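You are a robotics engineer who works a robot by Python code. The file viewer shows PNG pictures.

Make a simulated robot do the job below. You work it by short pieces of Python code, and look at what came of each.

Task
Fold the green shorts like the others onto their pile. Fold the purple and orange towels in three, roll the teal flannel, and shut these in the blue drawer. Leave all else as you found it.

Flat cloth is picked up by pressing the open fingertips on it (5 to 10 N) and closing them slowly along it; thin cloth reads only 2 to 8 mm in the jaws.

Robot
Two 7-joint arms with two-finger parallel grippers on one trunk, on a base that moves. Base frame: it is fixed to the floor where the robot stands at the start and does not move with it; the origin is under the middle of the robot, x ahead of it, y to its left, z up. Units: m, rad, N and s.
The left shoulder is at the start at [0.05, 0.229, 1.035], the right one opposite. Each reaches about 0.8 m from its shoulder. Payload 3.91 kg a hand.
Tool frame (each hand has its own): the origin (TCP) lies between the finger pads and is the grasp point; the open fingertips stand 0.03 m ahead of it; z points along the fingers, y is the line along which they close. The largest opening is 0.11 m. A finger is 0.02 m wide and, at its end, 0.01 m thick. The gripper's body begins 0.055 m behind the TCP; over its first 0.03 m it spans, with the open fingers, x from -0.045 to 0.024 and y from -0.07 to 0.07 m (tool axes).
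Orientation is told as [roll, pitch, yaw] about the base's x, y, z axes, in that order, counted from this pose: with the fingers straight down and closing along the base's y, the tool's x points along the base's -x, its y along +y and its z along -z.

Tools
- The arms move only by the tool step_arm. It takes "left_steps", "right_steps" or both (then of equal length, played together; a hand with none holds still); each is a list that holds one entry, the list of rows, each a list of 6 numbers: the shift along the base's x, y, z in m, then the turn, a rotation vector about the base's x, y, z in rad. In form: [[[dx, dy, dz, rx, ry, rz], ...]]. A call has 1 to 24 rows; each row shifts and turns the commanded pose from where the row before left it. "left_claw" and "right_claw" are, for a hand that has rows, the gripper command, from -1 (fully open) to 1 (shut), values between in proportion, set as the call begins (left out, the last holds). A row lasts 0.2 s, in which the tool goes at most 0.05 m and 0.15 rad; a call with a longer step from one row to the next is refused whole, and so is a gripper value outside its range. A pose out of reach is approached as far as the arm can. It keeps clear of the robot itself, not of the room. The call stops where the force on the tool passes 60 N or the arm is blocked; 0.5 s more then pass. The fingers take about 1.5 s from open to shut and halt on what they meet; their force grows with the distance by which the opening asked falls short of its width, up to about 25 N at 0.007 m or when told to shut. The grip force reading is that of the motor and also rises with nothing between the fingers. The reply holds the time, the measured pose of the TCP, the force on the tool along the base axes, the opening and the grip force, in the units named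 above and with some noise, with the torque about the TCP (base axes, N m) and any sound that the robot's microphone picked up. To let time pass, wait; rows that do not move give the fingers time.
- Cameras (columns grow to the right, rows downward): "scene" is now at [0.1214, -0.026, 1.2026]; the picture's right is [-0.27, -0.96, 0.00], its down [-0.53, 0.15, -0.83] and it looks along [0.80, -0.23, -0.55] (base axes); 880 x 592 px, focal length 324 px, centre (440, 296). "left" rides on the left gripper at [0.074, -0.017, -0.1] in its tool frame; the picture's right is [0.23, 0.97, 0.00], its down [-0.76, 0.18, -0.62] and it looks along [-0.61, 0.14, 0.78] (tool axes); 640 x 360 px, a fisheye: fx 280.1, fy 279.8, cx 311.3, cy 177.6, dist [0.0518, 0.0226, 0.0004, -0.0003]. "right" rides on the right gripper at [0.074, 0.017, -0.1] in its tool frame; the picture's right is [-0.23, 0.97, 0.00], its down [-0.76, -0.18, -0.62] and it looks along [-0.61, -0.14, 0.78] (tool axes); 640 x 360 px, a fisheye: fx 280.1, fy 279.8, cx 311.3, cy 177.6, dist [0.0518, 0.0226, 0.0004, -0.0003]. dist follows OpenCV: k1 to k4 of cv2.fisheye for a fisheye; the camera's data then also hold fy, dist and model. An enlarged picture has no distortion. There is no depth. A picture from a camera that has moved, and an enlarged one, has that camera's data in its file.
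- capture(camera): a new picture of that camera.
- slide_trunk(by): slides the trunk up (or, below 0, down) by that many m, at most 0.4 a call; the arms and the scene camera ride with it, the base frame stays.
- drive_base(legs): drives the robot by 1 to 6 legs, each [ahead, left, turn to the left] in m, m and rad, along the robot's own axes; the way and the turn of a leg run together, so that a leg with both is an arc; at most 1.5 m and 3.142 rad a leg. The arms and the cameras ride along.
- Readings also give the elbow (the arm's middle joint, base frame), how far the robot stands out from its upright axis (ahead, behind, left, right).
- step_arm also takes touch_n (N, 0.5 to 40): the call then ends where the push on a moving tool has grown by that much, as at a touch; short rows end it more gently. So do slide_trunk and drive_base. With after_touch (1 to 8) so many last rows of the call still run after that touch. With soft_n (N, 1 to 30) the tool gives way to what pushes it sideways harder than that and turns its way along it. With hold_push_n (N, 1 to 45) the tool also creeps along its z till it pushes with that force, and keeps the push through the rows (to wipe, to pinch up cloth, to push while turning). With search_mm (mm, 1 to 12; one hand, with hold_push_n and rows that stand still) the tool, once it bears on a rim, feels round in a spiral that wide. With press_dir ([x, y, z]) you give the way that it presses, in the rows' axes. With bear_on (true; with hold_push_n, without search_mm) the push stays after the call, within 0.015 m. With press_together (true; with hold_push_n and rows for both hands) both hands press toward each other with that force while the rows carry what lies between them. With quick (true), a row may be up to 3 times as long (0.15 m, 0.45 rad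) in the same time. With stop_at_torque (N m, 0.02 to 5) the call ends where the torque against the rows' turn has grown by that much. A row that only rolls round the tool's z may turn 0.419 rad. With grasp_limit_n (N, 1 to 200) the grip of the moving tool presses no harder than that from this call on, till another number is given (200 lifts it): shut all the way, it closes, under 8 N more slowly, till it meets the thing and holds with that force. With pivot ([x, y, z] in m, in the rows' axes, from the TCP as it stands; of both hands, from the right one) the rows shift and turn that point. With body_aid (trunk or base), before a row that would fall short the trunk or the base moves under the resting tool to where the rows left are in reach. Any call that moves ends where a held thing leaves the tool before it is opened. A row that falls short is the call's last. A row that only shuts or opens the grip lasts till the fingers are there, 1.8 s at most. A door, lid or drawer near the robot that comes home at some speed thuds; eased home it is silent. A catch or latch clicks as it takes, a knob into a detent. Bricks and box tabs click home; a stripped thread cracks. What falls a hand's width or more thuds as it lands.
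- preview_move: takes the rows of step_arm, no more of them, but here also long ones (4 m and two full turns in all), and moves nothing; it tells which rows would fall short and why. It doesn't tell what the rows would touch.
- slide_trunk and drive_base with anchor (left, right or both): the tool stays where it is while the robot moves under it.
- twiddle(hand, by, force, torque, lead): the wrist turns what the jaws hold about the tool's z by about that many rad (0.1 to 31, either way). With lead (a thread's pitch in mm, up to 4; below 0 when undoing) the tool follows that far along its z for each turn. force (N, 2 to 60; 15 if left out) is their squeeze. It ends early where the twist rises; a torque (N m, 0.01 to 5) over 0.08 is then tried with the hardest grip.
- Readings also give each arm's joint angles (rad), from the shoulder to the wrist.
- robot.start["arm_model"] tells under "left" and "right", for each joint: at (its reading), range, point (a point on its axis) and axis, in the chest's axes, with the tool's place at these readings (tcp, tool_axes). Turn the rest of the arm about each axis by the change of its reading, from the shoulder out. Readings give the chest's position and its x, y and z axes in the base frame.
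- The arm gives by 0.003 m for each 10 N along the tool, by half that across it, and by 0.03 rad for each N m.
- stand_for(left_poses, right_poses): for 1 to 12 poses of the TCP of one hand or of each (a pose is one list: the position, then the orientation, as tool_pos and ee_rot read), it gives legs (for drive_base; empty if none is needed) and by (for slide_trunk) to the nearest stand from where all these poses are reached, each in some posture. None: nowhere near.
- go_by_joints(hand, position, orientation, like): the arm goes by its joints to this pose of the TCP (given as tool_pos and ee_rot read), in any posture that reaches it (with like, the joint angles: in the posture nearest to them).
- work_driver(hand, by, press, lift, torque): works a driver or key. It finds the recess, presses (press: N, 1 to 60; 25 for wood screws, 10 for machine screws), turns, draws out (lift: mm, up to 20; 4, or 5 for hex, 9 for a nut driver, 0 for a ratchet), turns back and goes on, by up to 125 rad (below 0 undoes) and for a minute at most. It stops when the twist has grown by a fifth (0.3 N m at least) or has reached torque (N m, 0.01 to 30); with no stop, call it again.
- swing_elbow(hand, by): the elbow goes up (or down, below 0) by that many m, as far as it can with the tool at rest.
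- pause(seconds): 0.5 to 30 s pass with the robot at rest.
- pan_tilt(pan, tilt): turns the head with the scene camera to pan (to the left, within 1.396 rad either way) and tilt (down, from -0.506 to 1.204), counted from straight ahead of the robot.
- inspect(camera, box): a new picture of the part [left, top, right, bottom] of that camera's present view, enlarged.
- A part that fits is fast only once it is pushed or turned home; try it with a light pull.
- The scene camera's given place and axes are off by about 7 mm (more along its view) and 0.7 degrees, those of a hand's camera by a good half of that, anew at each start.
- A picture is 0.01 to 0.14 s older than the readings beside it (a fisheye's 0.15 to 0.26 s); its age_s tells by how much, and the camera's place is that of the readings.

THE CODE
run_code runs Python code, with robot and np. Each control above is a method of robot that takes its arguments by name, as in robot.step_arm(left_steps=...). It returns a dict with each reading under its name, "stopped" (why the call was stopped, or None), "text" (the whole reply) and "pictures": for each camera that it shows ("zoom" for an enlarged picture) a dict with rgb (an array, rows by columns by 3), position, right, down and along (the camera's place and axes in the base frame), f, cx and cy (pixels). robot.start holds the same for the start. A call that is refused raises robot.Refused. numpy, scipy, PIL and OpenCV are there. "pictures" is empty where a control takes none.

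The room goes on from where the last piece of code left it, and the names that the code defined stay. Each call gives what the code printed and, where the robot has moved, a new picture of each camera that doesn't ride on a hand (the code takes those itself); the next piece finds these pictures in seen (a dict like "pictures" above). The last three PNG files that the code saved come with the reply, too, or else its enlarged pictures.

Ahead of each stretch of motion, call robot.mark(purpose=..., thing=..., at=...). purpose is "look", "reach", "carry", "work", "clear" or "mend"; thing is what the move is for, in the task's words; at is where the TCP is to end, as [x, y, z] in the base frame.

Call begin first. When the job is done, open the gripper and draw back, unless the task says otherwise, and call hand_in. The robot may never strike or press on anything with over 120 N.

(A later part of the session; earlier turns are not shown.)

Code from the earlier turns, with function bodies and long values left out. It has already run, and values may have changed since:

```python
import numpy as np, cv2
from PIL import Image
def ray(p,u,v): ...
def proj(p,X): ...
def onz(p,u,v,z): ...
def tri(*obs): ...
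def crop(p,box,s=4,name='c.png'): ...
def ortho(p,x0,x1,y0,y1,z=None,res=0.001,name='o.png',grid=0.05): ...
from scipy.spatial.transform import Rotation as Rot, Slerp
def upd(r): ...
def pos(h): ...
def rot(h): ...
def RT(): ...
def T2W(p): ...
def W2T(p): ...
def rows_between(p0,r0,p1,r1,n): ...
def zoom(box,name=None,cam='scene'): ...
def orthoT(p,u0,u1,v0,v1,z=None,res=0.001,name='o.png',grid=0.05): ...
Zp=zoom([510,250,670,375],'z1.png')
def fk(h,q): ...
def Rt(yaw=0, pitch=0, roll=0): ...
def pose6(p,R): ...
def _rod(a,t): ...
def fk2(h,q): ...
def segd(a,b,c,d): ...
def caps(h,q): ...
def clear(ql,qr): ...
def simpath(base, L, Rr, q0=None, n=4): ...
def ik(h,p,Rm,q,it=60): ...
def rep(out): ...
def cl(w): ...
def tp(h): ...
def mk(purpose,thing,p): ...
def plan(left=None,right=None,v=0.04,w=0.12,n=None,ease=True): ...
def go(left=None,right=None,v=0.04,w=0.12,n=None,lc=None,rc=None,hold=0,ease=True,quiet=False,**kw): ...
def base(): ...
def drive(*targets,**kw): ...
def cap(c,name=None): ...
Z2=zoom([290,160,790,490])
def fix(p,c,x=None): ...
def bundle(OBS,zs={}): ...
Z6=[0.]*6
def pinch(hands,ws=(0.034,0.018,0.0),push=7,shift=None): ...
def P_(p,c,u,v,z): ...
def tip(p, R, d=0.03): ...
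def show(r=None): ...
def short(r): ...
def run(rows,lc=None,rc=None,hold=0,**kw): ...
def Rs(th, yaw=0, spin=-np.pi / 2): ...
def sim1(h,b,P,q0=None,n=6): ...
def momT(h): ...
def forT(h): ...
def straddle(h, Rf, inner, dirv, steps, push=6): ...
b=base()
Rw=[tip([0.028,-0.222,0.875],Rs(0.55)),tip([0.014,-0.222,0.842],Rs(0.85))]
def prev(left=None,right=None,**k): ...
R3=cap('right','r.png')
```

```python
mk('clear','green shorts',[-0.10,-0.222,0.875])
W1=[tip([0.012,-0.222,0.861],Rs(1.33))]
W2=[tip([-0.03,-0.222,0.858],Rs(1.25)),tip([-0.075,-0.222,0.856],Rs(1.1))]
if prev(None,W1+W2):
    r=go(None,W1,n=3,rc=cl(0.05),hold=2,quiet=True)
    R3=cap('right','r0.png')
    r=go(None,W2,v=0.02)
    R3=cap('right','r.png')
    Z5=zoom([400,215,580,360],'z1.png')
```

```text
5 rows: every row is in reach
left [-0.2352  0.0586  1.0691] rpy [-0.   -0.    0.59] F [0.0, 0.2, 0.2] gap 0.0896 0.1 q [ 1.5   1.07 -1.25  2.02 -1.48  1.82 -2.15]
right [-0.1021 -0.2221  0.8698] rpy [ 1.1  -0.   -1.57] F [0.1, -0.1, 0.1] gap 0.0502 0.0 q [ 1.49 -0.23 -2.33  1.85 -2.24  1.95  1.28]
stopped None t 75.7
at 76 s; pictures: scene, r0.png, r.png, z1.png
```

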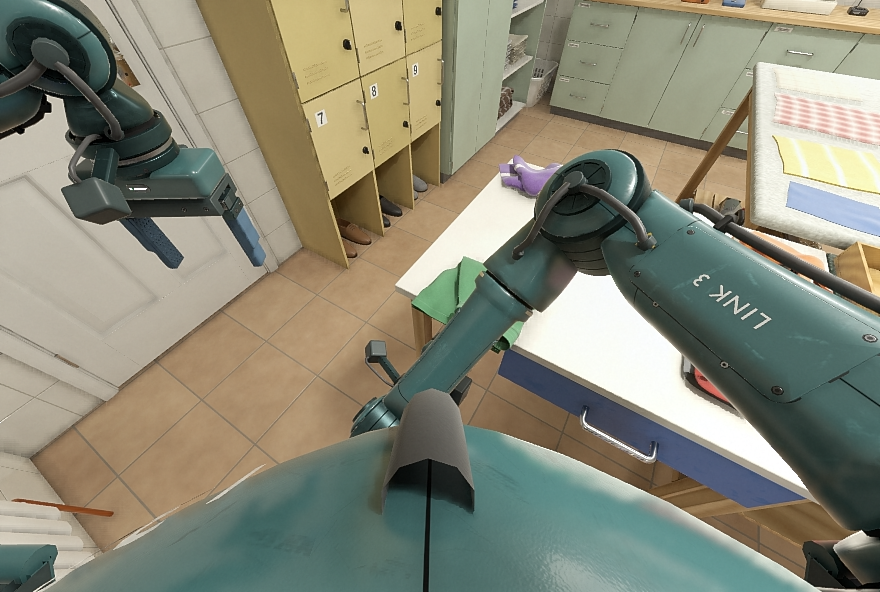

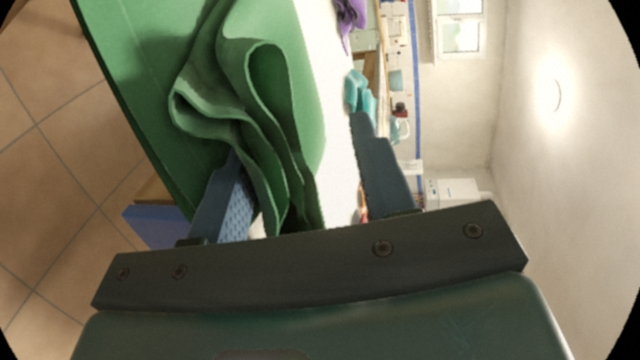

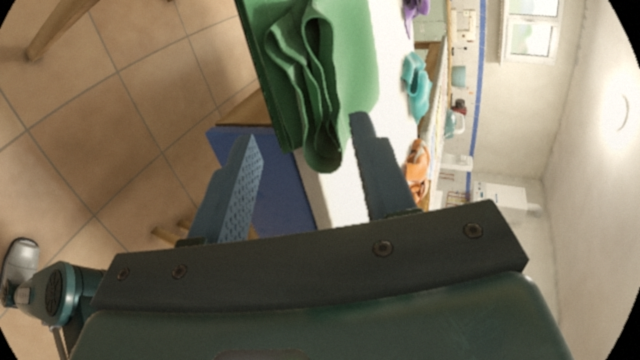

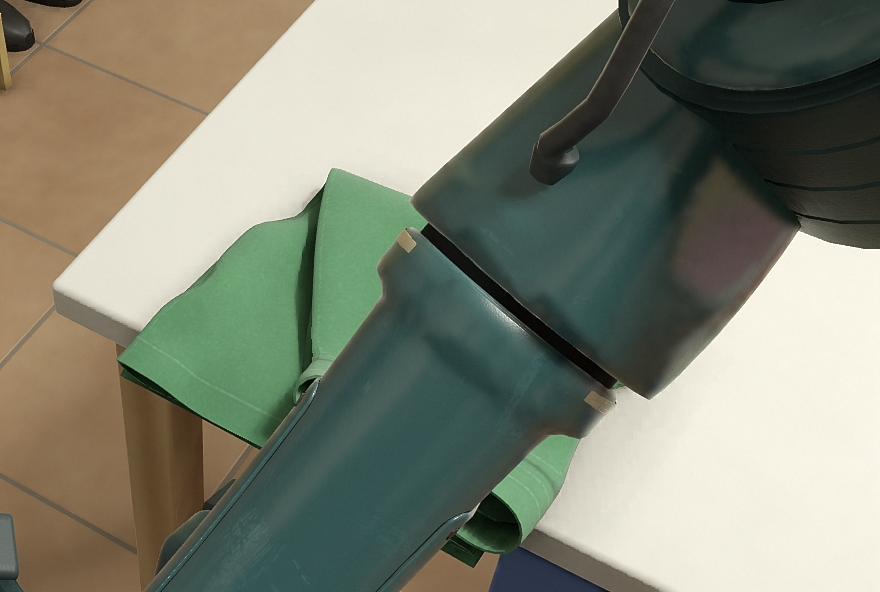

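```python
Zr=zoom([200,0,420,200],'z2.png',cam='right')
L3=cap('left','l.png')
Zl=zoom([40,0,240,150],'z3.png',cam='left')
def Pu(p,c,u,v,uu):
    o,d=ray(fix(p,c),u,v); o=W2T(o); d=RT().inv().apply(d); return o+d*(uu-o[0])/d[0]
def Pv(p,c,u,v,vv):
    o,d=ray(fix(p,c),u,v); o=W2T(o); d=RT().inv().apply(d); return o+d*(vv-o[1])/d[1]
def triT(*obs):
    X,e=tri(*[(fix(p,c),u,v) for p,c,u,v in obs]); return W2T(X),np.round(e,4)
print('waist loop',triT((R3,'right',325,172),(Z5,'scene',512,545)))
print('hem corner',triT((R3,'right',283,152),(Z5,'scene',474,566)))
print('table edge',Pv(R3,'right',300,165,-0.33),Pu(R3,'right',303,170,-0.008),Pu(R3,'right',293,160,-0.008))
```

```text
waist loop (array([-0.0396, -0.2771,  0.8439]), array([0.001, 0.001]))
hem corner (array([-0.0362, -0.2641,  0.8074]), array([0.0014, 0.0014]))
table edge [ 0.0235 -0.33    0.7703] [-0.008  -0.3083  0.7975] [-0.008  -0.2969  0.7894]
at 76 s; pictures: z2.png, l.png, z3.png
```

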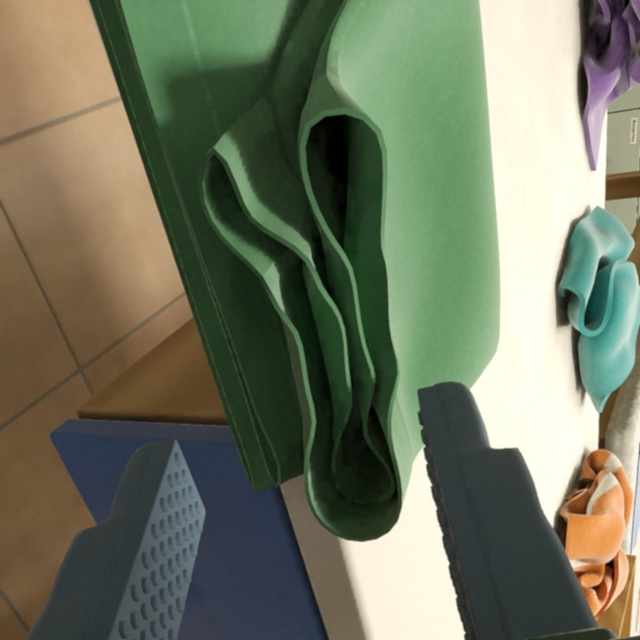

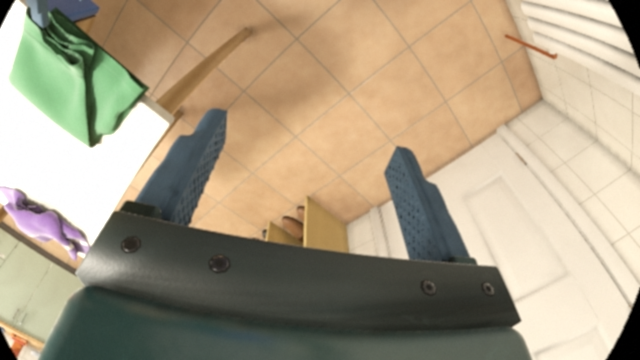

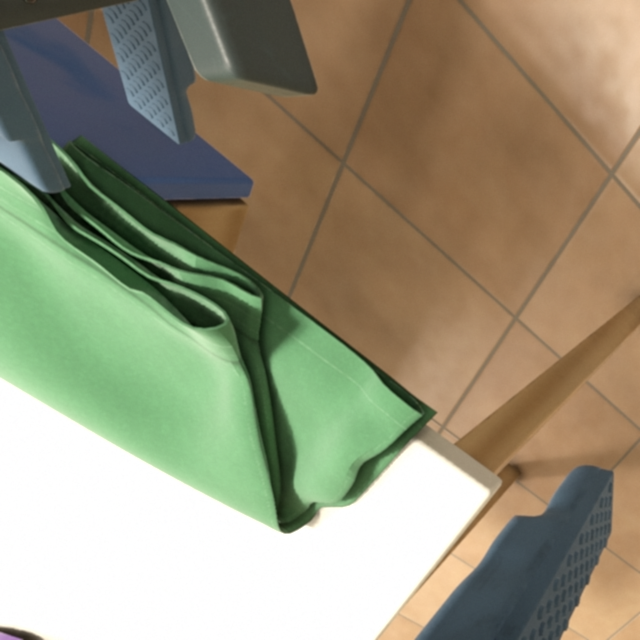

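```python
for n,a,b_ in [('farL',(163,85),(592,294)),('farR',(597,76),(813,378)),('waistN',(718,318),(815,504)),('nearL',(268,478),(548,457)),('hem1',(645,485),(728,550)),('hem2',(615,534),(700,561))]:
    print(n,triT((Zp,'scene',*a),(Z2,'scene',*b_)))
print('fold outer',triT((Z5,'scene',331,169),(Zl,'left',283,531)),'hem outer',triT((Z5,'scene',119,360),(Zl,'left',422,414)))
mk('reach','green shorts',[0.115,-0.2,0.86])
Rw=[tip([-0.06,-0.218,0.92],Rs(0.85)),tip([0.05,-0.205,0.925],Rs(0.25)),tip([0.115,-0.198,0.88],Rs(-0.12))]
if prev(None,Rw,w=0.14):
    r=go(None,Rw,rc=cl(0.06),v=0.035,w=0.14)
    R3=cap('right','r.png')
    Z5=zoom([400,215,580,360],'z1.png')
```

```text
farL (array([ 0.248 , -0.5459,  0.8598]), array([0.0014, 0.0014]))
farR (array([ 0.2623, -0.736 ,  0.8525]), array([0.0009, 0.0009]))
waistN (array([ 0.1452, -0.7445,  0.8423]), array([0.0019, 0.0019]))
nearL (array([ 0.0718, -0.5529,  0.8467]), array([0.0008, 0.0008]))
hem1 (array([ 0.0736, -0.6892,  0.8409]), array([0.0013, 0.0013]))
hem2 (array([ 0.0563, -0.6738,  0.8371]), array([0.0011, 0.0011]))
fold outer (array([ 0.12  , -0.1043,  0.8368]), array([0.0011, 0.0011])) hem outer (array([-0.0338, -0.0747,  0.8236]), array([0.0011, 0.0011]))
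11 rows: every row is in reach
left [-0.2352  0.0586  1.0691] rpy [-0.   -0.    0.59] F [0.1, 0.2, 0.4] gap 0.0896 0.0 q [ 1.51  1.07 -1.25  2.02 -1.48  1.82 -2.15]
right [ 0.1195 -0.1982  0.9093] rpy [-0.12  0.   -1.57] F [-0.1, 0.0, 0.1] gap 0.06 0.0 q [ 1.52  0.37 -1.8   1.07 -1.38  1.37 -0.35]
stopped None t 79.1
at 79 s; pictures: scene, r.png, z1.png
```

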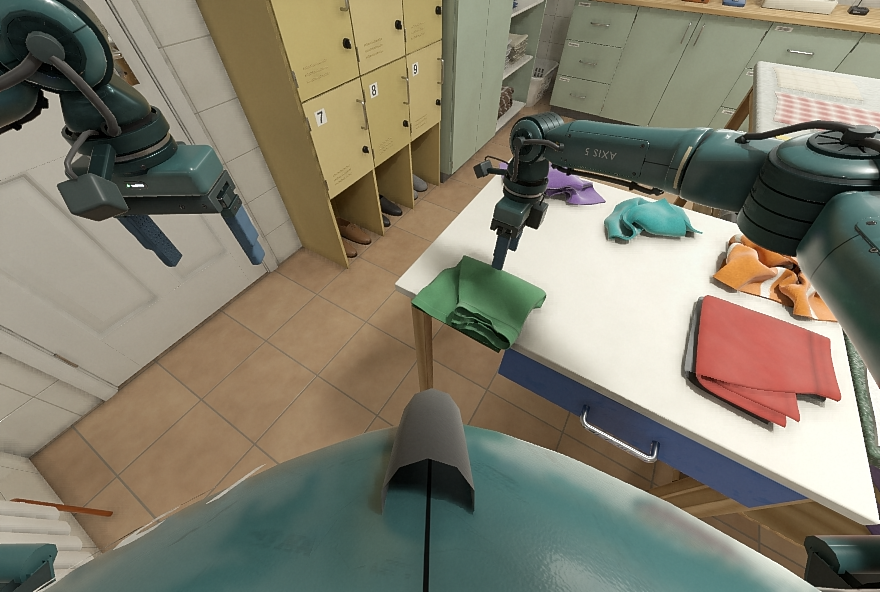

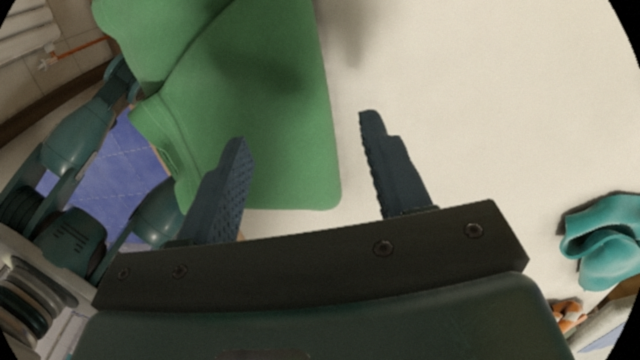

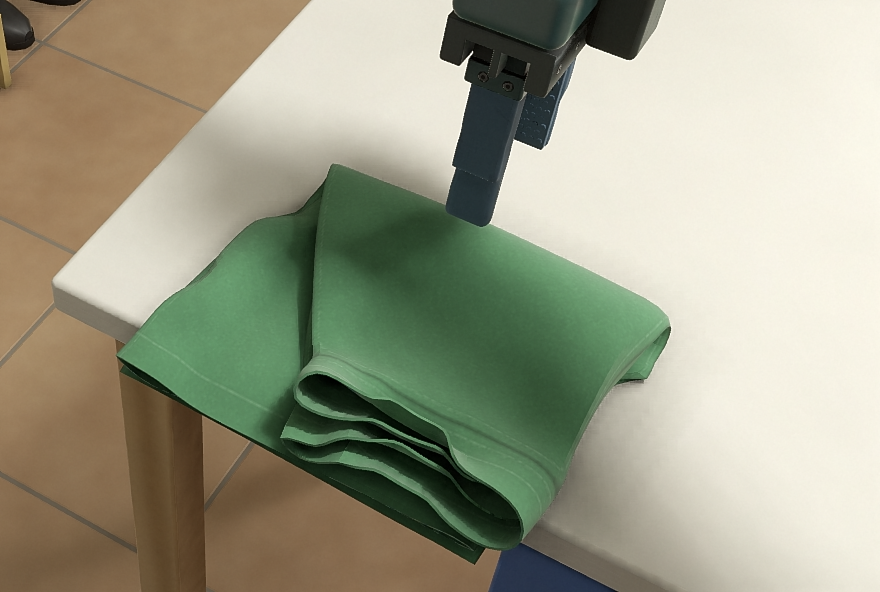

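```python
print('fold',P_(R3,'right',318,40,0.828),P_(R3,'right',328,100,0.828),P_(R3,'right',340,195,0.828))
e=P_(R3,'right',326,88,0.828)[0]; print(e)
uo=e+0.005; g0=0.066; al=0.135
r=go(None,[tip([uo-g0/2,-0.198,0.842],Rs(-al))],v=0.025,rc=cl(g0),n=3,quiet=True)
r=go(None,[tip([uo-g0/2,-0.198,0.813],Rs(-al))],n=8,ease=False,touch_n=2.5,quiet=True)
r=upd(robot.step_arm(right_steps=[[Z6]*2],hold_push_n=6)); print(tp('right'),forT('right'),momT('right'))
inner=[uo-g0,-0.198,0.8256]
straddle('right',lambda a:Rs(-a),inner,[1,0,0],[(0.056,0.155,0.056),(0.046,0.18,0.046),(0.036,0.21,0.036)])
R3=cap('right','r.png')
Z5=zoom([400,215,580,360],'z1.png')
```

```text
fold [ 0.13   -0.1589  0.828 ] [ 0.1282 -0.2011  0.828 ] [ 0.1221 -0.291   0.828 ]
0.1285186616364557
[ 0.1048 -0.1976  0.8515] [-1.2776 -0.9837  5.8   ] [-0.084  -0.1226 -0.01  ]
0.0565 1.1 [ 0.1035 -0.1979  0.8515] [ 4.8916 -0.3351  5.9   ] [-0.0793 -0.3037  0.02  ] None
0.0458 1.2 [ 0.0981 -0.1979  0.8512] [ 3.9864 -0.3589  4.5   ] [-0.0547 -0.1892  0.02  ] None
0.0365 1.7 [ 0.0931 -0.1974  0.8511] [ 3.252  -0.1573  4.8   ] [-0.0075 -0.0919  0.02  ] None
at 85 s; pictures: scene, r.png, z1.png
```

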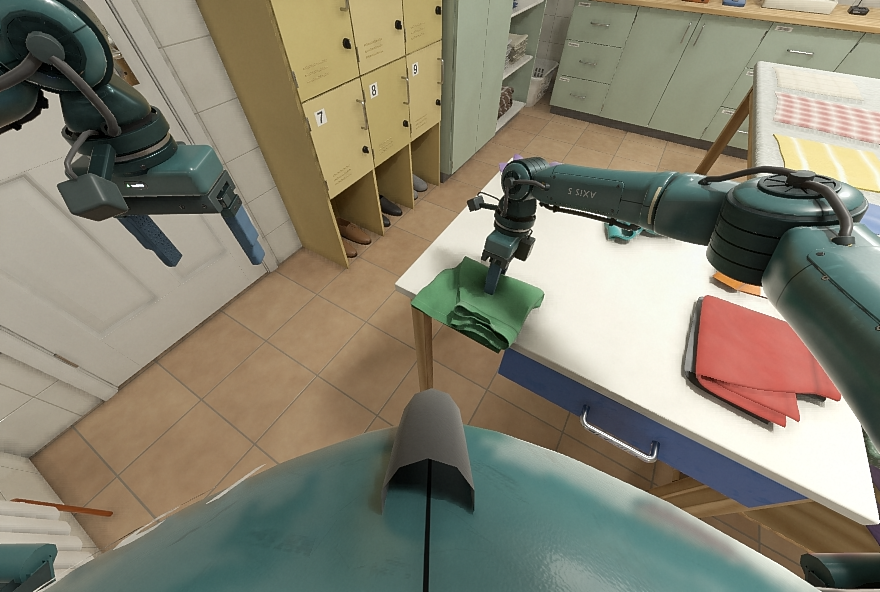

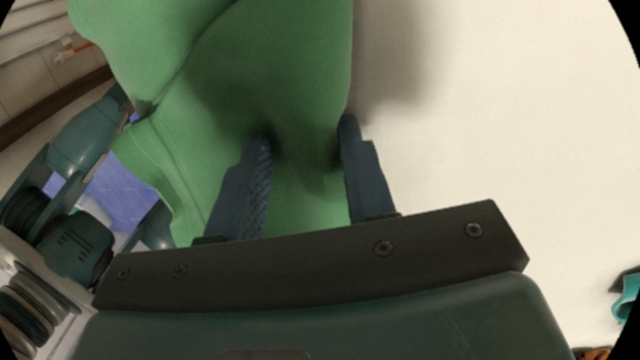

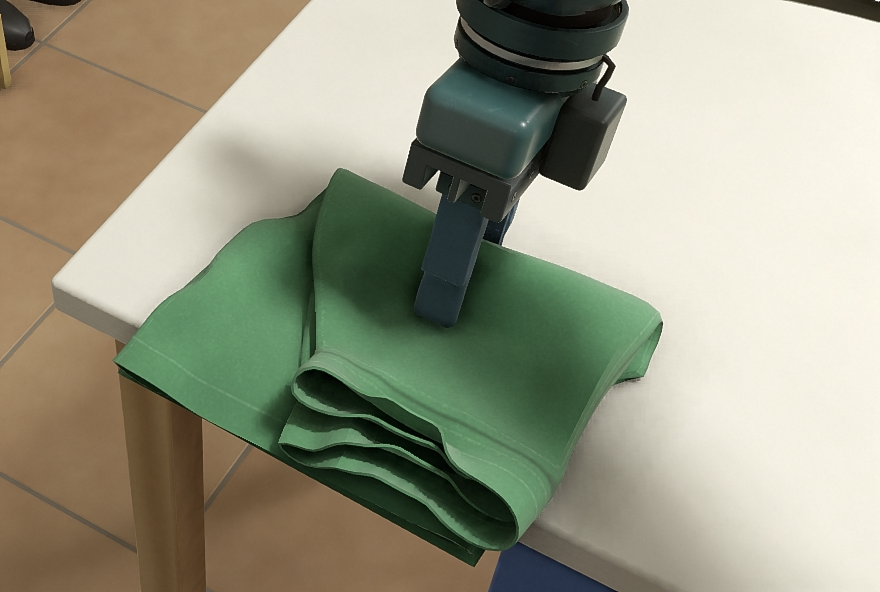

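```python
straddle('right',lambda a:Rs(-a),inner,[1,0,0],[(0.027,0.24,0.027),(0.018,0.26,0.0)])
mk('carry','green shorts',[0.17,-0.62,0.90])
r=go(None,[tip([0.07,-0.198,0.87],Rs(-0.3)),tip([0.05,-0.198,0.94],Rs(-0.3)),tip([0.06,-0.21,1.0],Rs(-0.25))],v=0.025)
R3=cap('right','r.png')
Z5=zoom([400,170,620,350],'z1.png')
```

```text
0.0278 3.0 [ 0.0866 -0.1981  0.8515] [1.544  0.5157 4.9   ] [ 0.0171  0.0225 -0.01  ] None
0.0133 24.4 [ 0.0823 -0.1972  0.8548] [-0.3963 -0.0546 10.3   ] [-0.0273  0.1981  0.03  ] None
left [-0.2348  0.0587  1.069 ] rpy [-0.   -0.    0.59] F [0.3, 0.3, 0.5] gap 0.0896 0.0 q [ 1.51  1.07 -1.25  2.02 -1.48  1.82 -2.15]
right [ 0.0673 -0.2114  1.0244] rpy [-0.24 -0.   -1.57] F [-0.3, 0.1, -1.2] gap 0.0119 20.1 q [ 1.68  0.47 -1.67  1.3  -1.23  1.6  -0.19]
stopped None t 89.6
at 90 s; pictures: scene, r.png, z1.png
```

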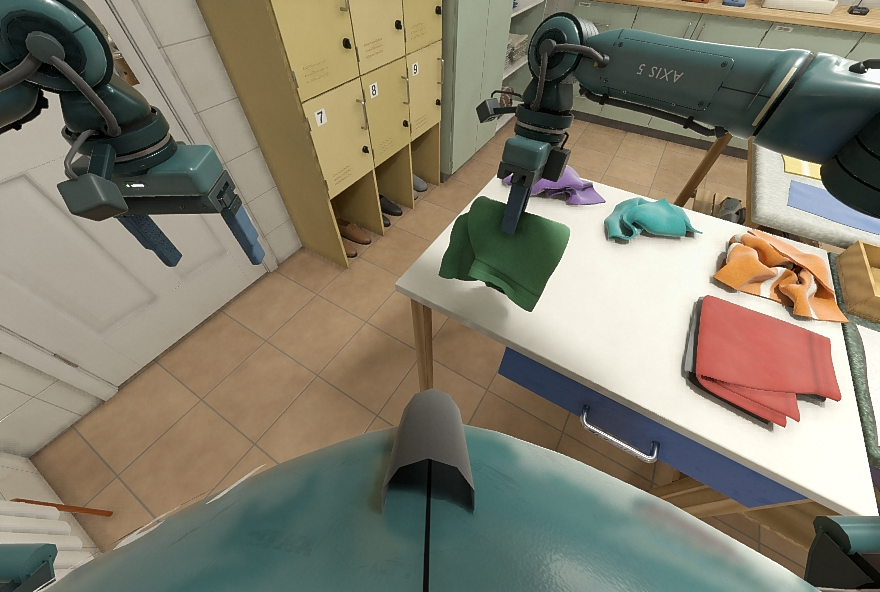

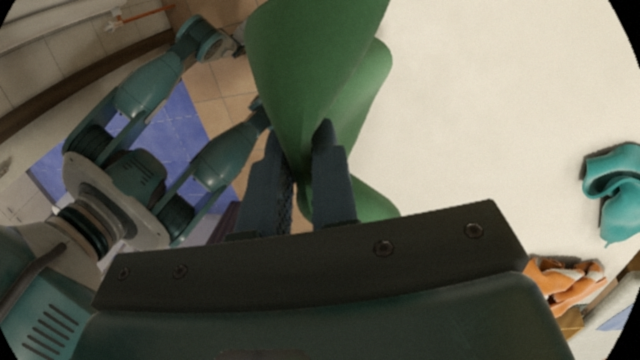

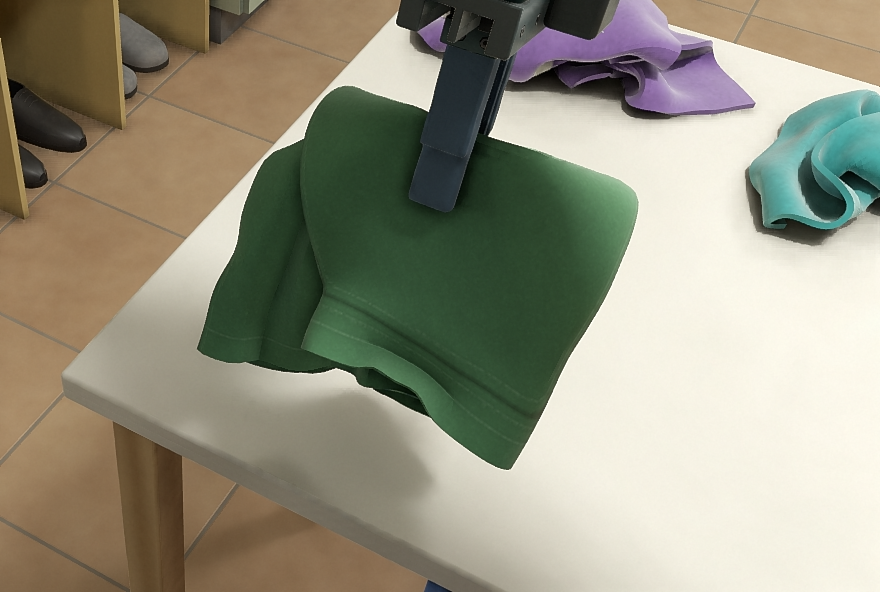

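```python
L3=cap('left','l.png')
for P in ([0.06,-0.21,0.995],[0.02,-0.27,0.9],[0.03,-0.09,0.9]): print(proj(fix(L3,'left'),T2W(P)))
Zl=zoom([0,20,200,200],'z3.png',cam='left')
Zr=zoom([200,0,440,240],'z2.png',cam='right')
```

```text
[-36.6802 139.3157]
[-7.1818 53.8707]
[ 88.8619 139.6173]
at 93 s; pictures: l.png, z3.png, z2.png
```

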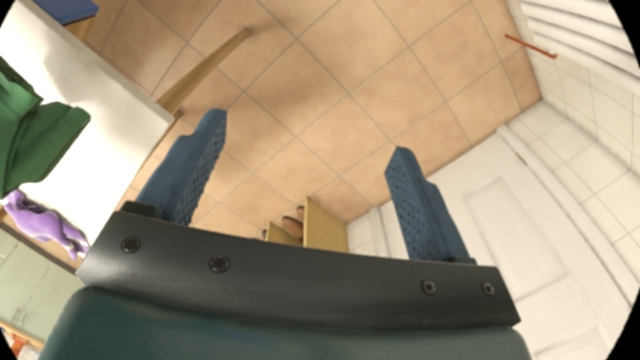

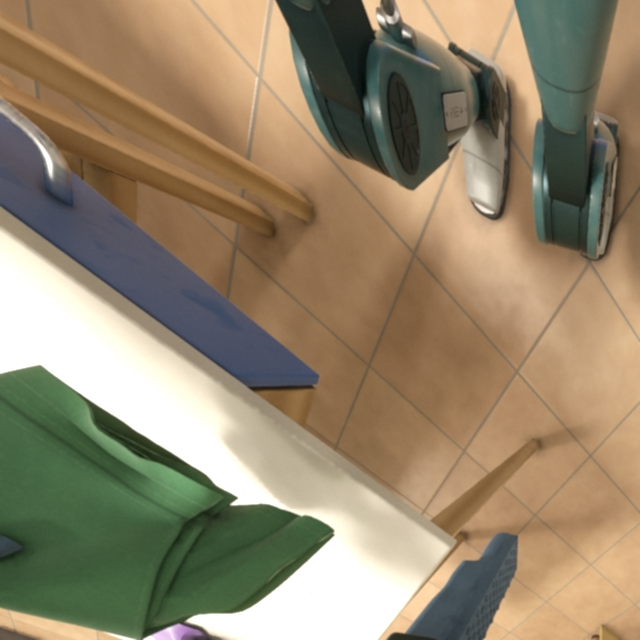

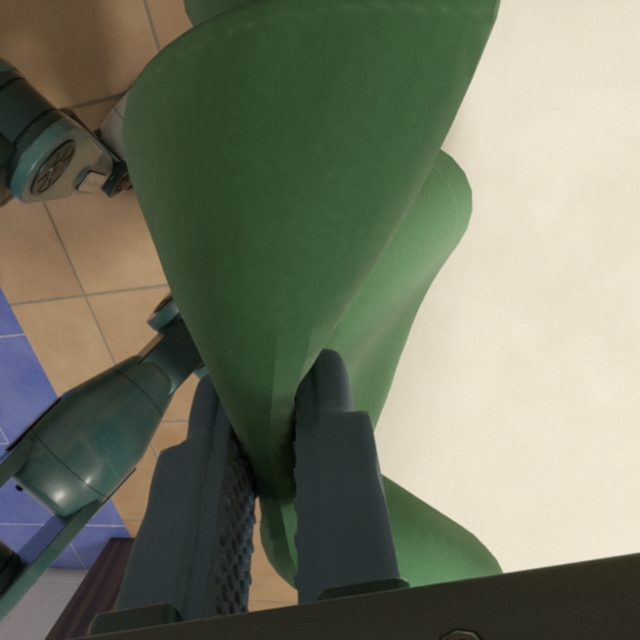

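```python
print('waist centre corner',triT((Z5,'scene',508,469),(Zl,'left',40,366)))
print('waist outer corner',triT((Z5,'scene',302,346),(Zl,'left',187,521)),triT((Z5,'scene',302,346),(Zl,'left',237,498)))
print('hem outer corner',triT((Z5,'scene',198,350),(Zl,'left',333,533)))
for z in (0.85,0.87,0.89): print(z,P_(Zr,'right',470,200,z),P_(Zr,'right',498,570,z))
print(tp('right')+ (RT().inv()*rot('right')).apply([0,0,-0.03]))
```

```text
waist centre corner (array([ 0.0074, -0.286 ,  0.8991]), array([0.0013, 0.0013]))
waist outer corner (array([ 0.0079, -0.1685,  0.9399]), array([0.0147, 0.0147])) (array([ 0.0145, -0.1662,  0.9089]), array([0.0011, 0.0011]))
hem outer corner (array([ 0.0096, -0.1062,  0.8825]), array([0.0037, 0.0037]))
0.85 [ 0.1023 -0.2177  0.85  ] [ 0.108  -0.4325  0.85  ]
0.87 [ 0.1032 -0.2117  0.87  ] [ 0.1084 -0.4105  0.87  ]
0.89 [ 0.104  -0.2057  0.89  ] [ 0.1089 -0.3884  0.89  ]
[ 0.0601 -0.2115  0.9953]
at 93 s; pictures: none, as the robot has not moved
```

```python
Y=np.pi/2
Rw=[tip([0.14,-0.45,1.025],Rs(-0.25,0.8)),tip([0.17,-0.75,1.012],Rs(-0.2,Y))]
land=[tip([0.17,-0.742,0.985],Rs(-0.2,Y)),tip([0.17,-0.70,0.965],Rs(-0.3,Y)),tip([0.17,-0.65,0.93],Rs(-0.45,Y)),tip([0.17,-0.604,0.875],Rs(-0.6,Y))]
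if prev(None,Rw+land):
    r=go(None,Rw,v=0.04)
    R3=cap('right','r.png')
    Z5=zoom([640,200,880,440],'z1.png')
```

```text
23 rows: every row is in reach
left [-0.2348  0.0587  1.069 ] rpy [-0.   -0.    0.59] F [0.3, 0.5, 0.3] gap 0.0896 0.0 q [ 1.51  1.07 -1.25  2.02 -1.48  1.83 -2.15]
right [ 0.1693 -0.7445  1.0407] rpy [-0.2   0.   -0.01] F [-0.1, 0.3, -1.0] gap 0.0104 17.3 q [ 1.8   1.65 -1.64  1.53 -1.78  1.81 -2.74]
stopped None t 96.5
at 97 s; pictures: scene, r.png, z1.png
```

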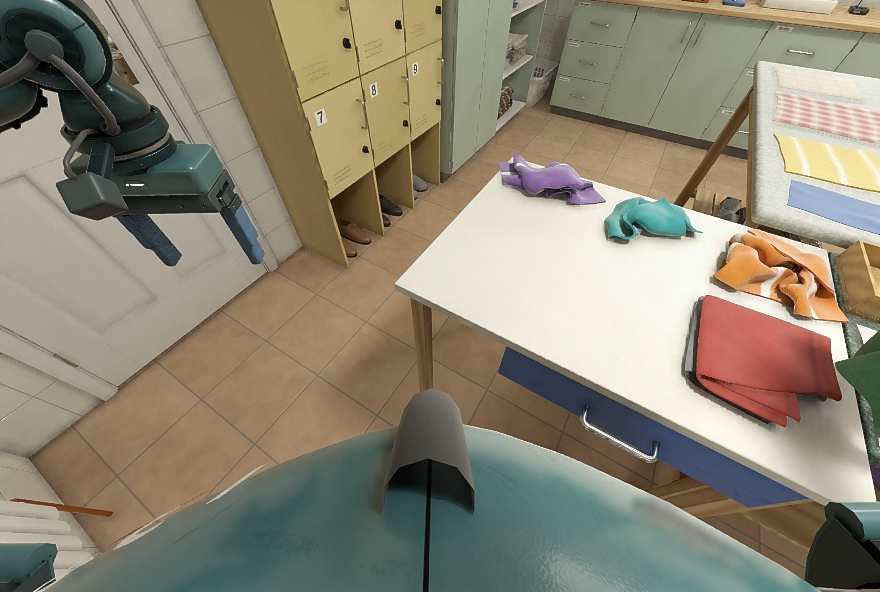

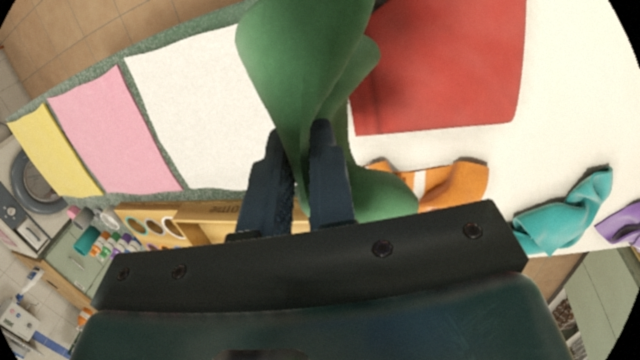

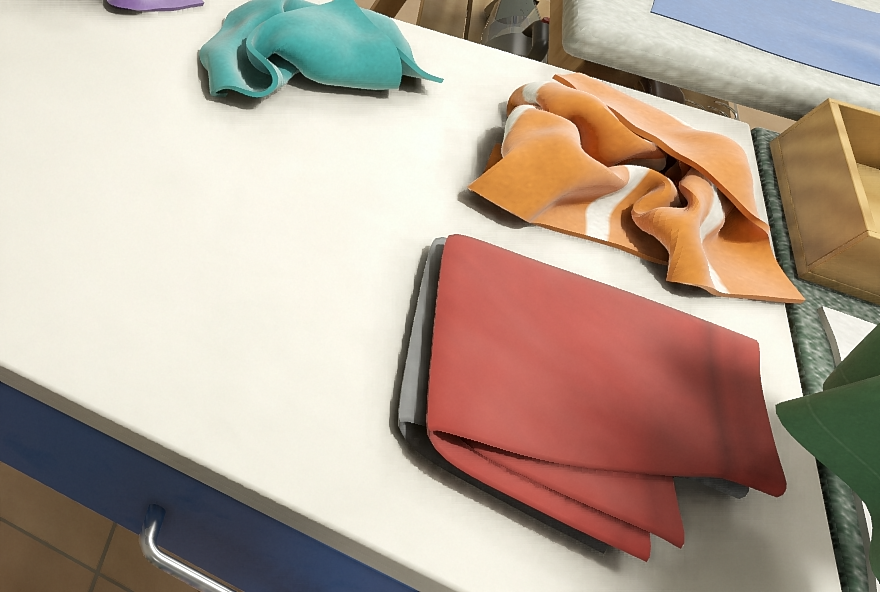

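```python
print([P_(R3,'right',380,52,z) for z in (0.86,0.88)], triT((R3,'right',380,52),(Z5,'scene',777,405)))
r=go(None,land[:3],v=0.02)
R3=cap('right','r.png')
Z5=zoom([660,230,880,450],'z1.png')
```

```text
[array([ 0.1696, -0.7047,  0.86  ]), array([ 0.1643, -0.7044,  0.88  ])] (array([ 0.1607, -0.7045,  0.8918]), array([0.0005, 0.0005]))
left [-0.2349  0.0586  1.069 ] rpy [-0.   -0.    0.59] F [0.4, 0.4, 0.2] gap 0.0896 0.2 q [ 1.5   1.08 -1.25  2.02 -1.49  1.82 -2.15]
right [ 0.1701 -0.637   0.9576] rpy [-0.44 -0.    0.  ] F [-0.1, 0.1, -0.5] gap 0.0104 17.3 q [ 1.59  1.38 -1.78  1.66 -1.88  1.71 -2.3 ]
stopped None t 100.6
at 101 s; pictures: scene, r.png, z1.png
```

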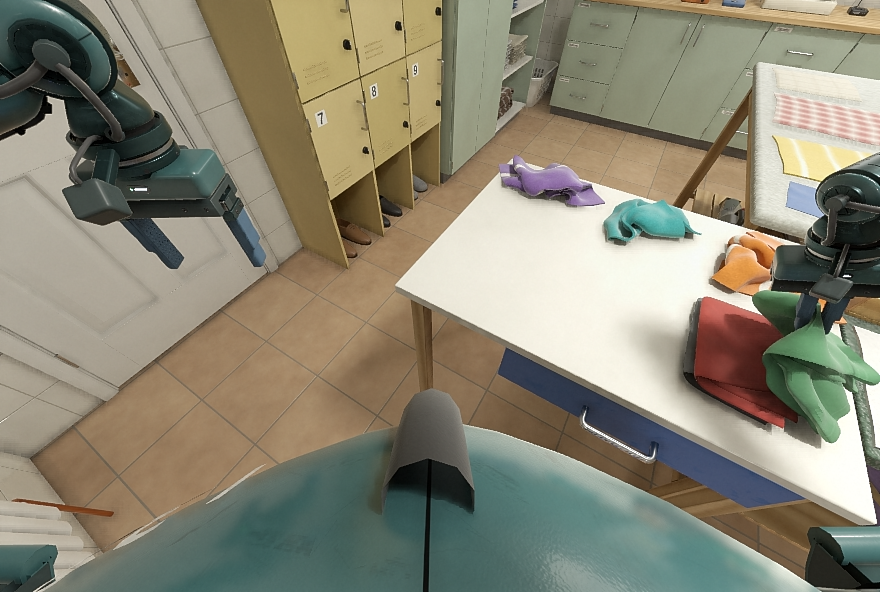

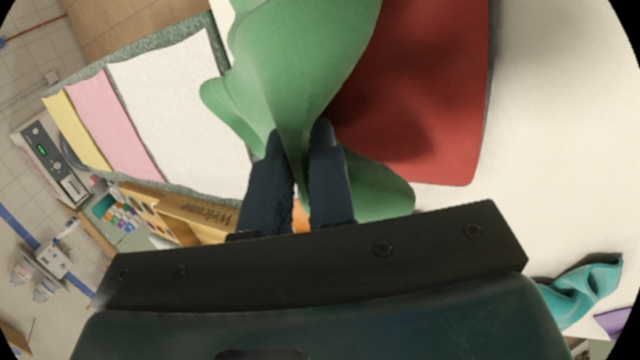

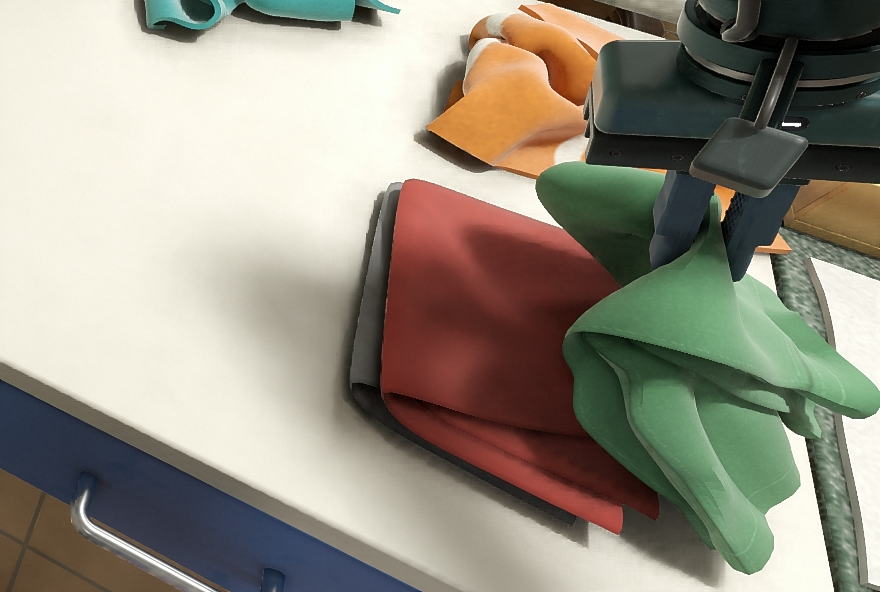

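```python
r=go(None,[tip([0.172,-0.615,0.90],Rs(-0.55,Y)),tip([0.173,-0.592,0.878],Rs(-0.6,Y))],v=0.015)
R3=cap('right','r.png')
Z5=zoom([660,230,880,450],'z1.png')
```

```text
left [-0.2349  0.0586  1.069 ] rpy [-0.   -0.    0.59] F [0.3, 0.3, 0.3] gap 0.0896 0.0 q [ 1.5   1.08 -1.25  2.02 -1.49  1.82 -2.15]
right [ 0.173  -0.5748  0.9023] rpy [-0.6  0.   0. ] F [-0.2, -0.3, -0.5] gap 0.0104 16.9 q [ 1.52  1.1  -1.91  1.54 -1.9   1.7  -2.1 ]
stopped None t 102.6
at 103 s; pictures: scene, r.png, z1.png
```

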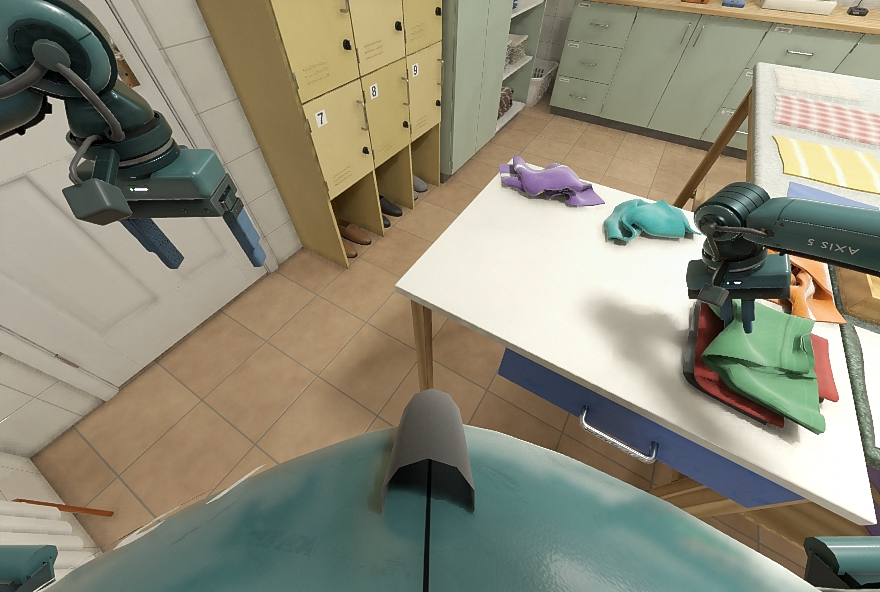

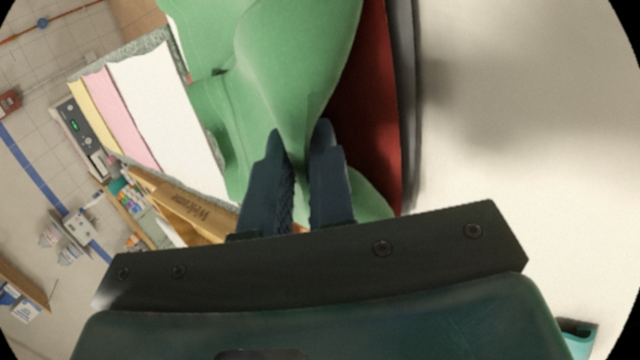

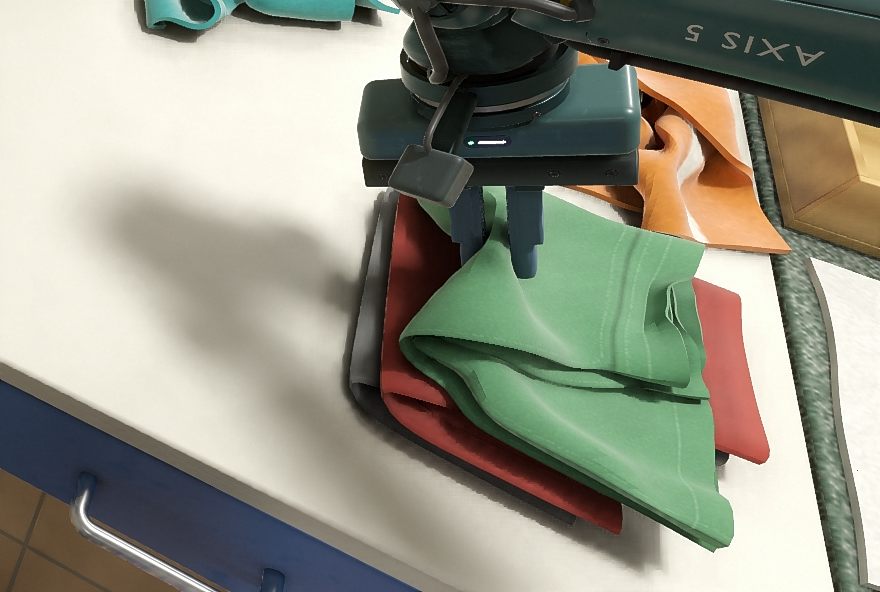

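```python
mk('clear','green shorts',[0.14,-0.50,1.0])
r=go(None,[tip([0.173,-0.566,0.882],Rs(-0.2,Y))],n=5,rc=cl(0.06),quiet=True)
r=go(None,[tip([0.17,-0.56,0.92],Rs(-0.1,Y)),tip([0.15,-0.49,0.98],Rs(0,Y))],v=0.035)
R3=cap('right','r.png')
Z5=zoom([660,230,880,450],'z1.png')
```

```text
left [-0.2349  0.0586  1.0695] rpy [-0.   -0.    0.59] F [0.5, 0.2, 0.1] gap 0.0896 0.1 q [ 1.51  1.07 -1.25  2.02 -1.48  1.82 -2.15]
right [ 0.1506 -0.4902  1.0092] rpy [ 0.  0. -0.] F [0.0, -0.1, 0.1] gap 0.06 0.1 q [ 1.72  1.28 -1.7   1.74 -1.52  1.57 -2.11]
stopped None t 105.8
at 106 s; pictures: scene, r.png, z1.png
```

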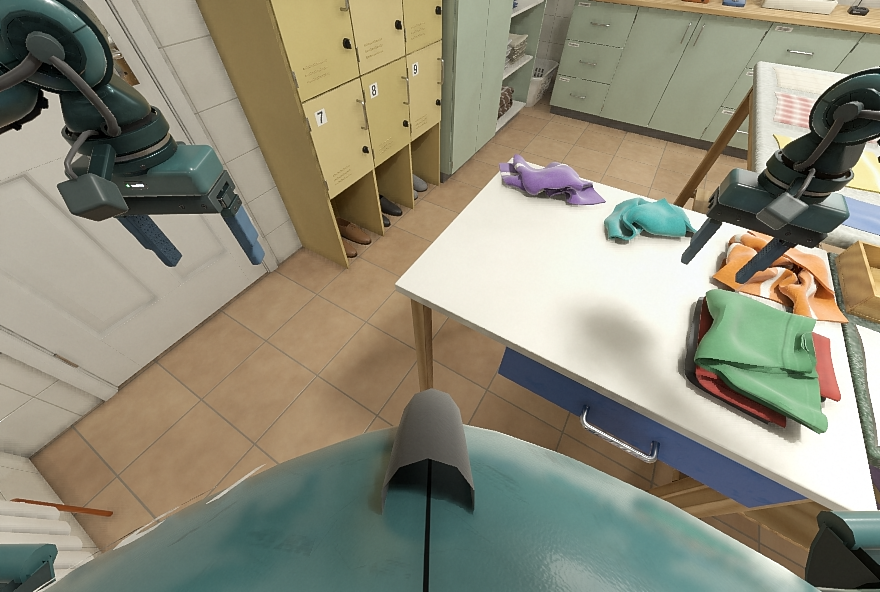

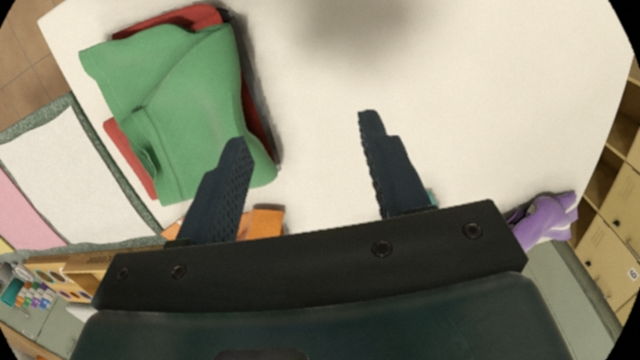

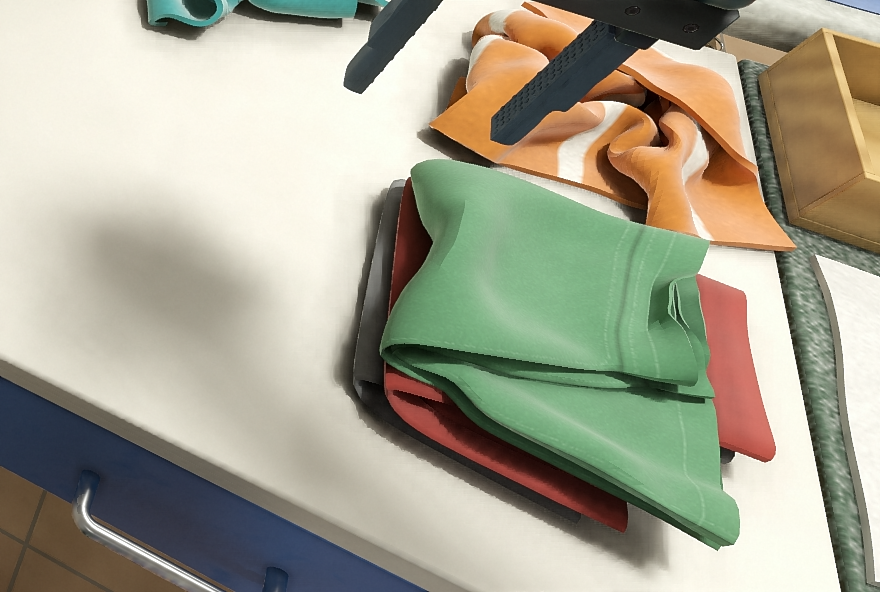

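```python
Zr=zoom([60,0,300,230],'z2.png',cam='right')
orthoT(fix(Z5,'scene'),-0.02,0.32,-0.82,-0.48,z=0.868,res=0.0005,name='o.png');
orthoT(fix(Zr,'right'),-0.02,0.32,-0.82,-0.48,z=0.868,res=0.0005,name='o2.png');
a=np.hstack([np.array(Image.open('o.png')),np.array(Image.open('o2.png'))]); Image.fromarray(a).save('o.png')
```

```text
at 106 s; pictures: z2.png, o2.png, o.png
```

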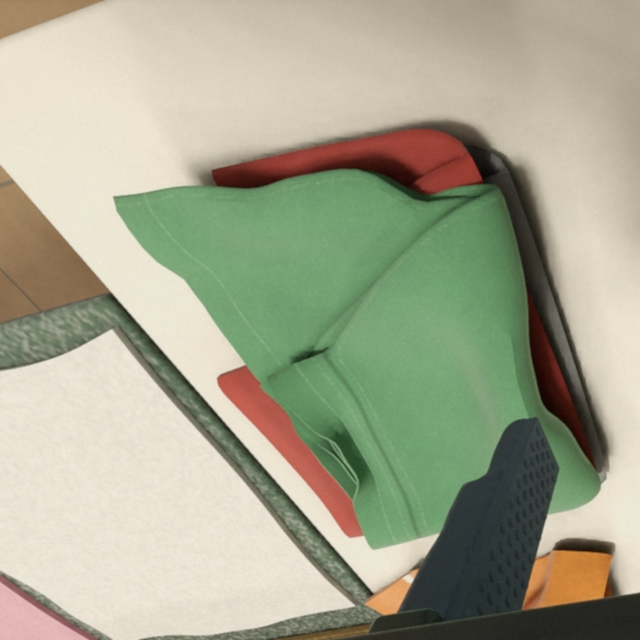

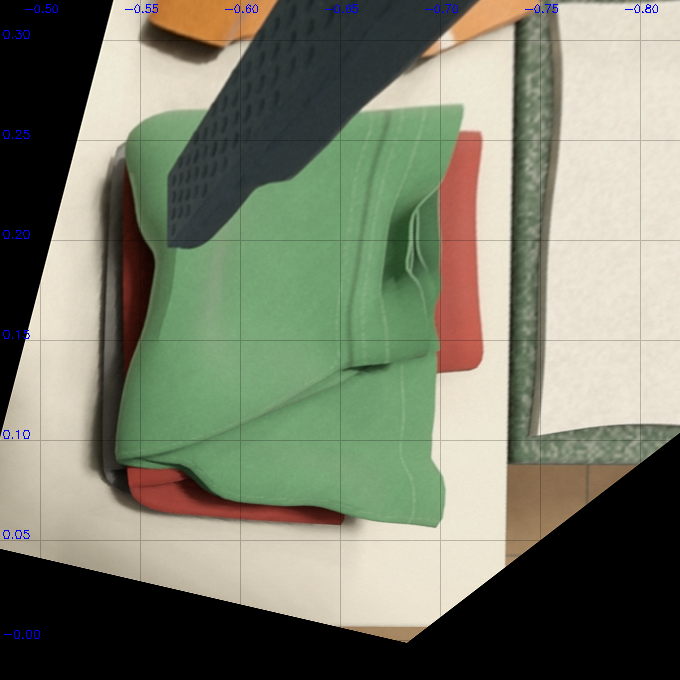

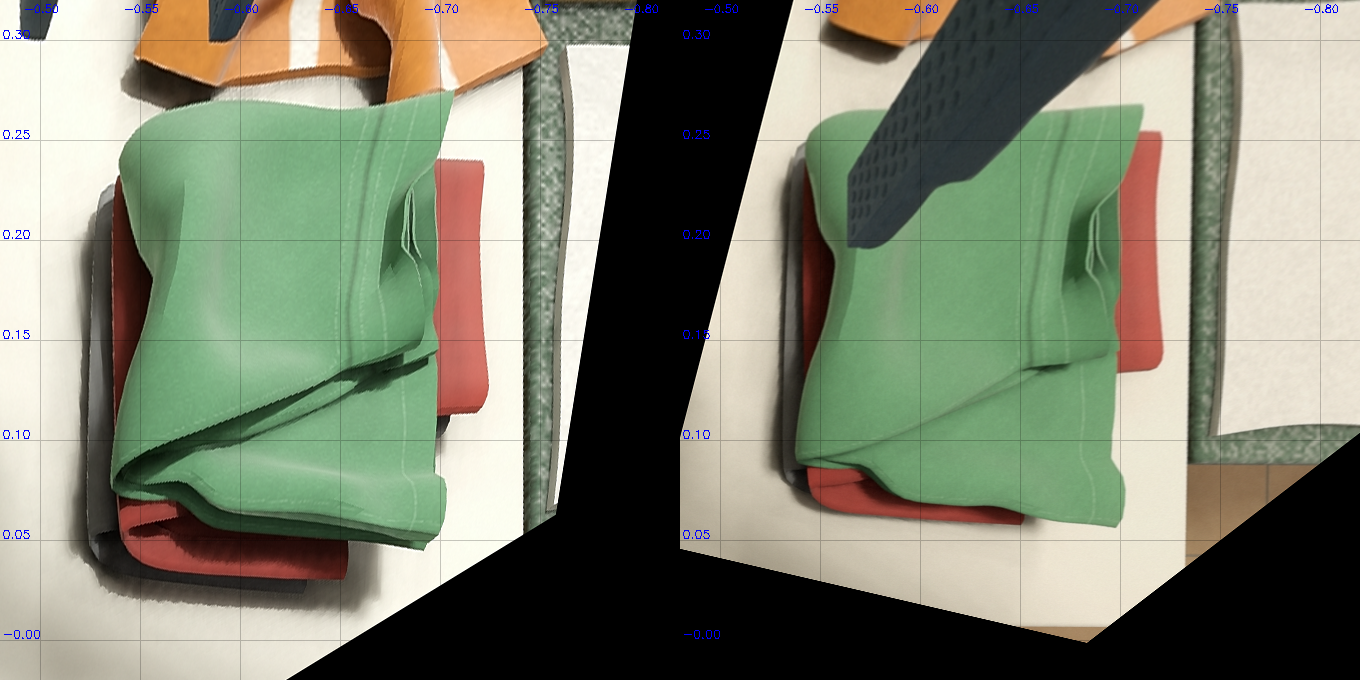

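```python
mk('reach','purple towel',[0.45,-0.25,0.9])
drive((-0.22,-0.20,0.0)); show()
S4=cap('scene')
c=proj(fix(S4,'scene'),T2W([0.5,-0.15,0.84])); print(c)
Zp1=zoom([c[0]-80,c[1]-50,c[0]+80,c[1]+50],'z1.png')
orthoT(fix(Zp1,'scene'),0.36,0.68,-0.36,0.06,z=0.825,res=0.0005,name='o.png');
```

```text
base [-0.235  -0.2082  0.035   1.1852] stopped in leg 1: the robot was blocked (the scanner: something stands in the base's way); the commanded pose is now the measured one 112.4
left [0.1506 0.0719 1.069 ] rpy [-0.   -0.    0.07] F [0.5, 0.1, 0.4] gap 0.0896 0.1 q [ 1.51  1.07 -1.25  2.02 -1.48  1.82 -2.15]
right [ 0.209  -0.5959  1.0092] rpy [ 0.    0.   -0.53] F [-0.1, 0.2, 0.1] gap 0.06 0.0 q [ 1.72  1.28 -1.7   1.75 -1.52  1.57 -2.11]
stopped stopped in leg 1: the robot was blocked (the scanner: something stands in the base's way); the commanded pose is now the measured one t 112.4
[421.27   217.2916]
at 112 s; pictures: scene, z1.png, o.png
```

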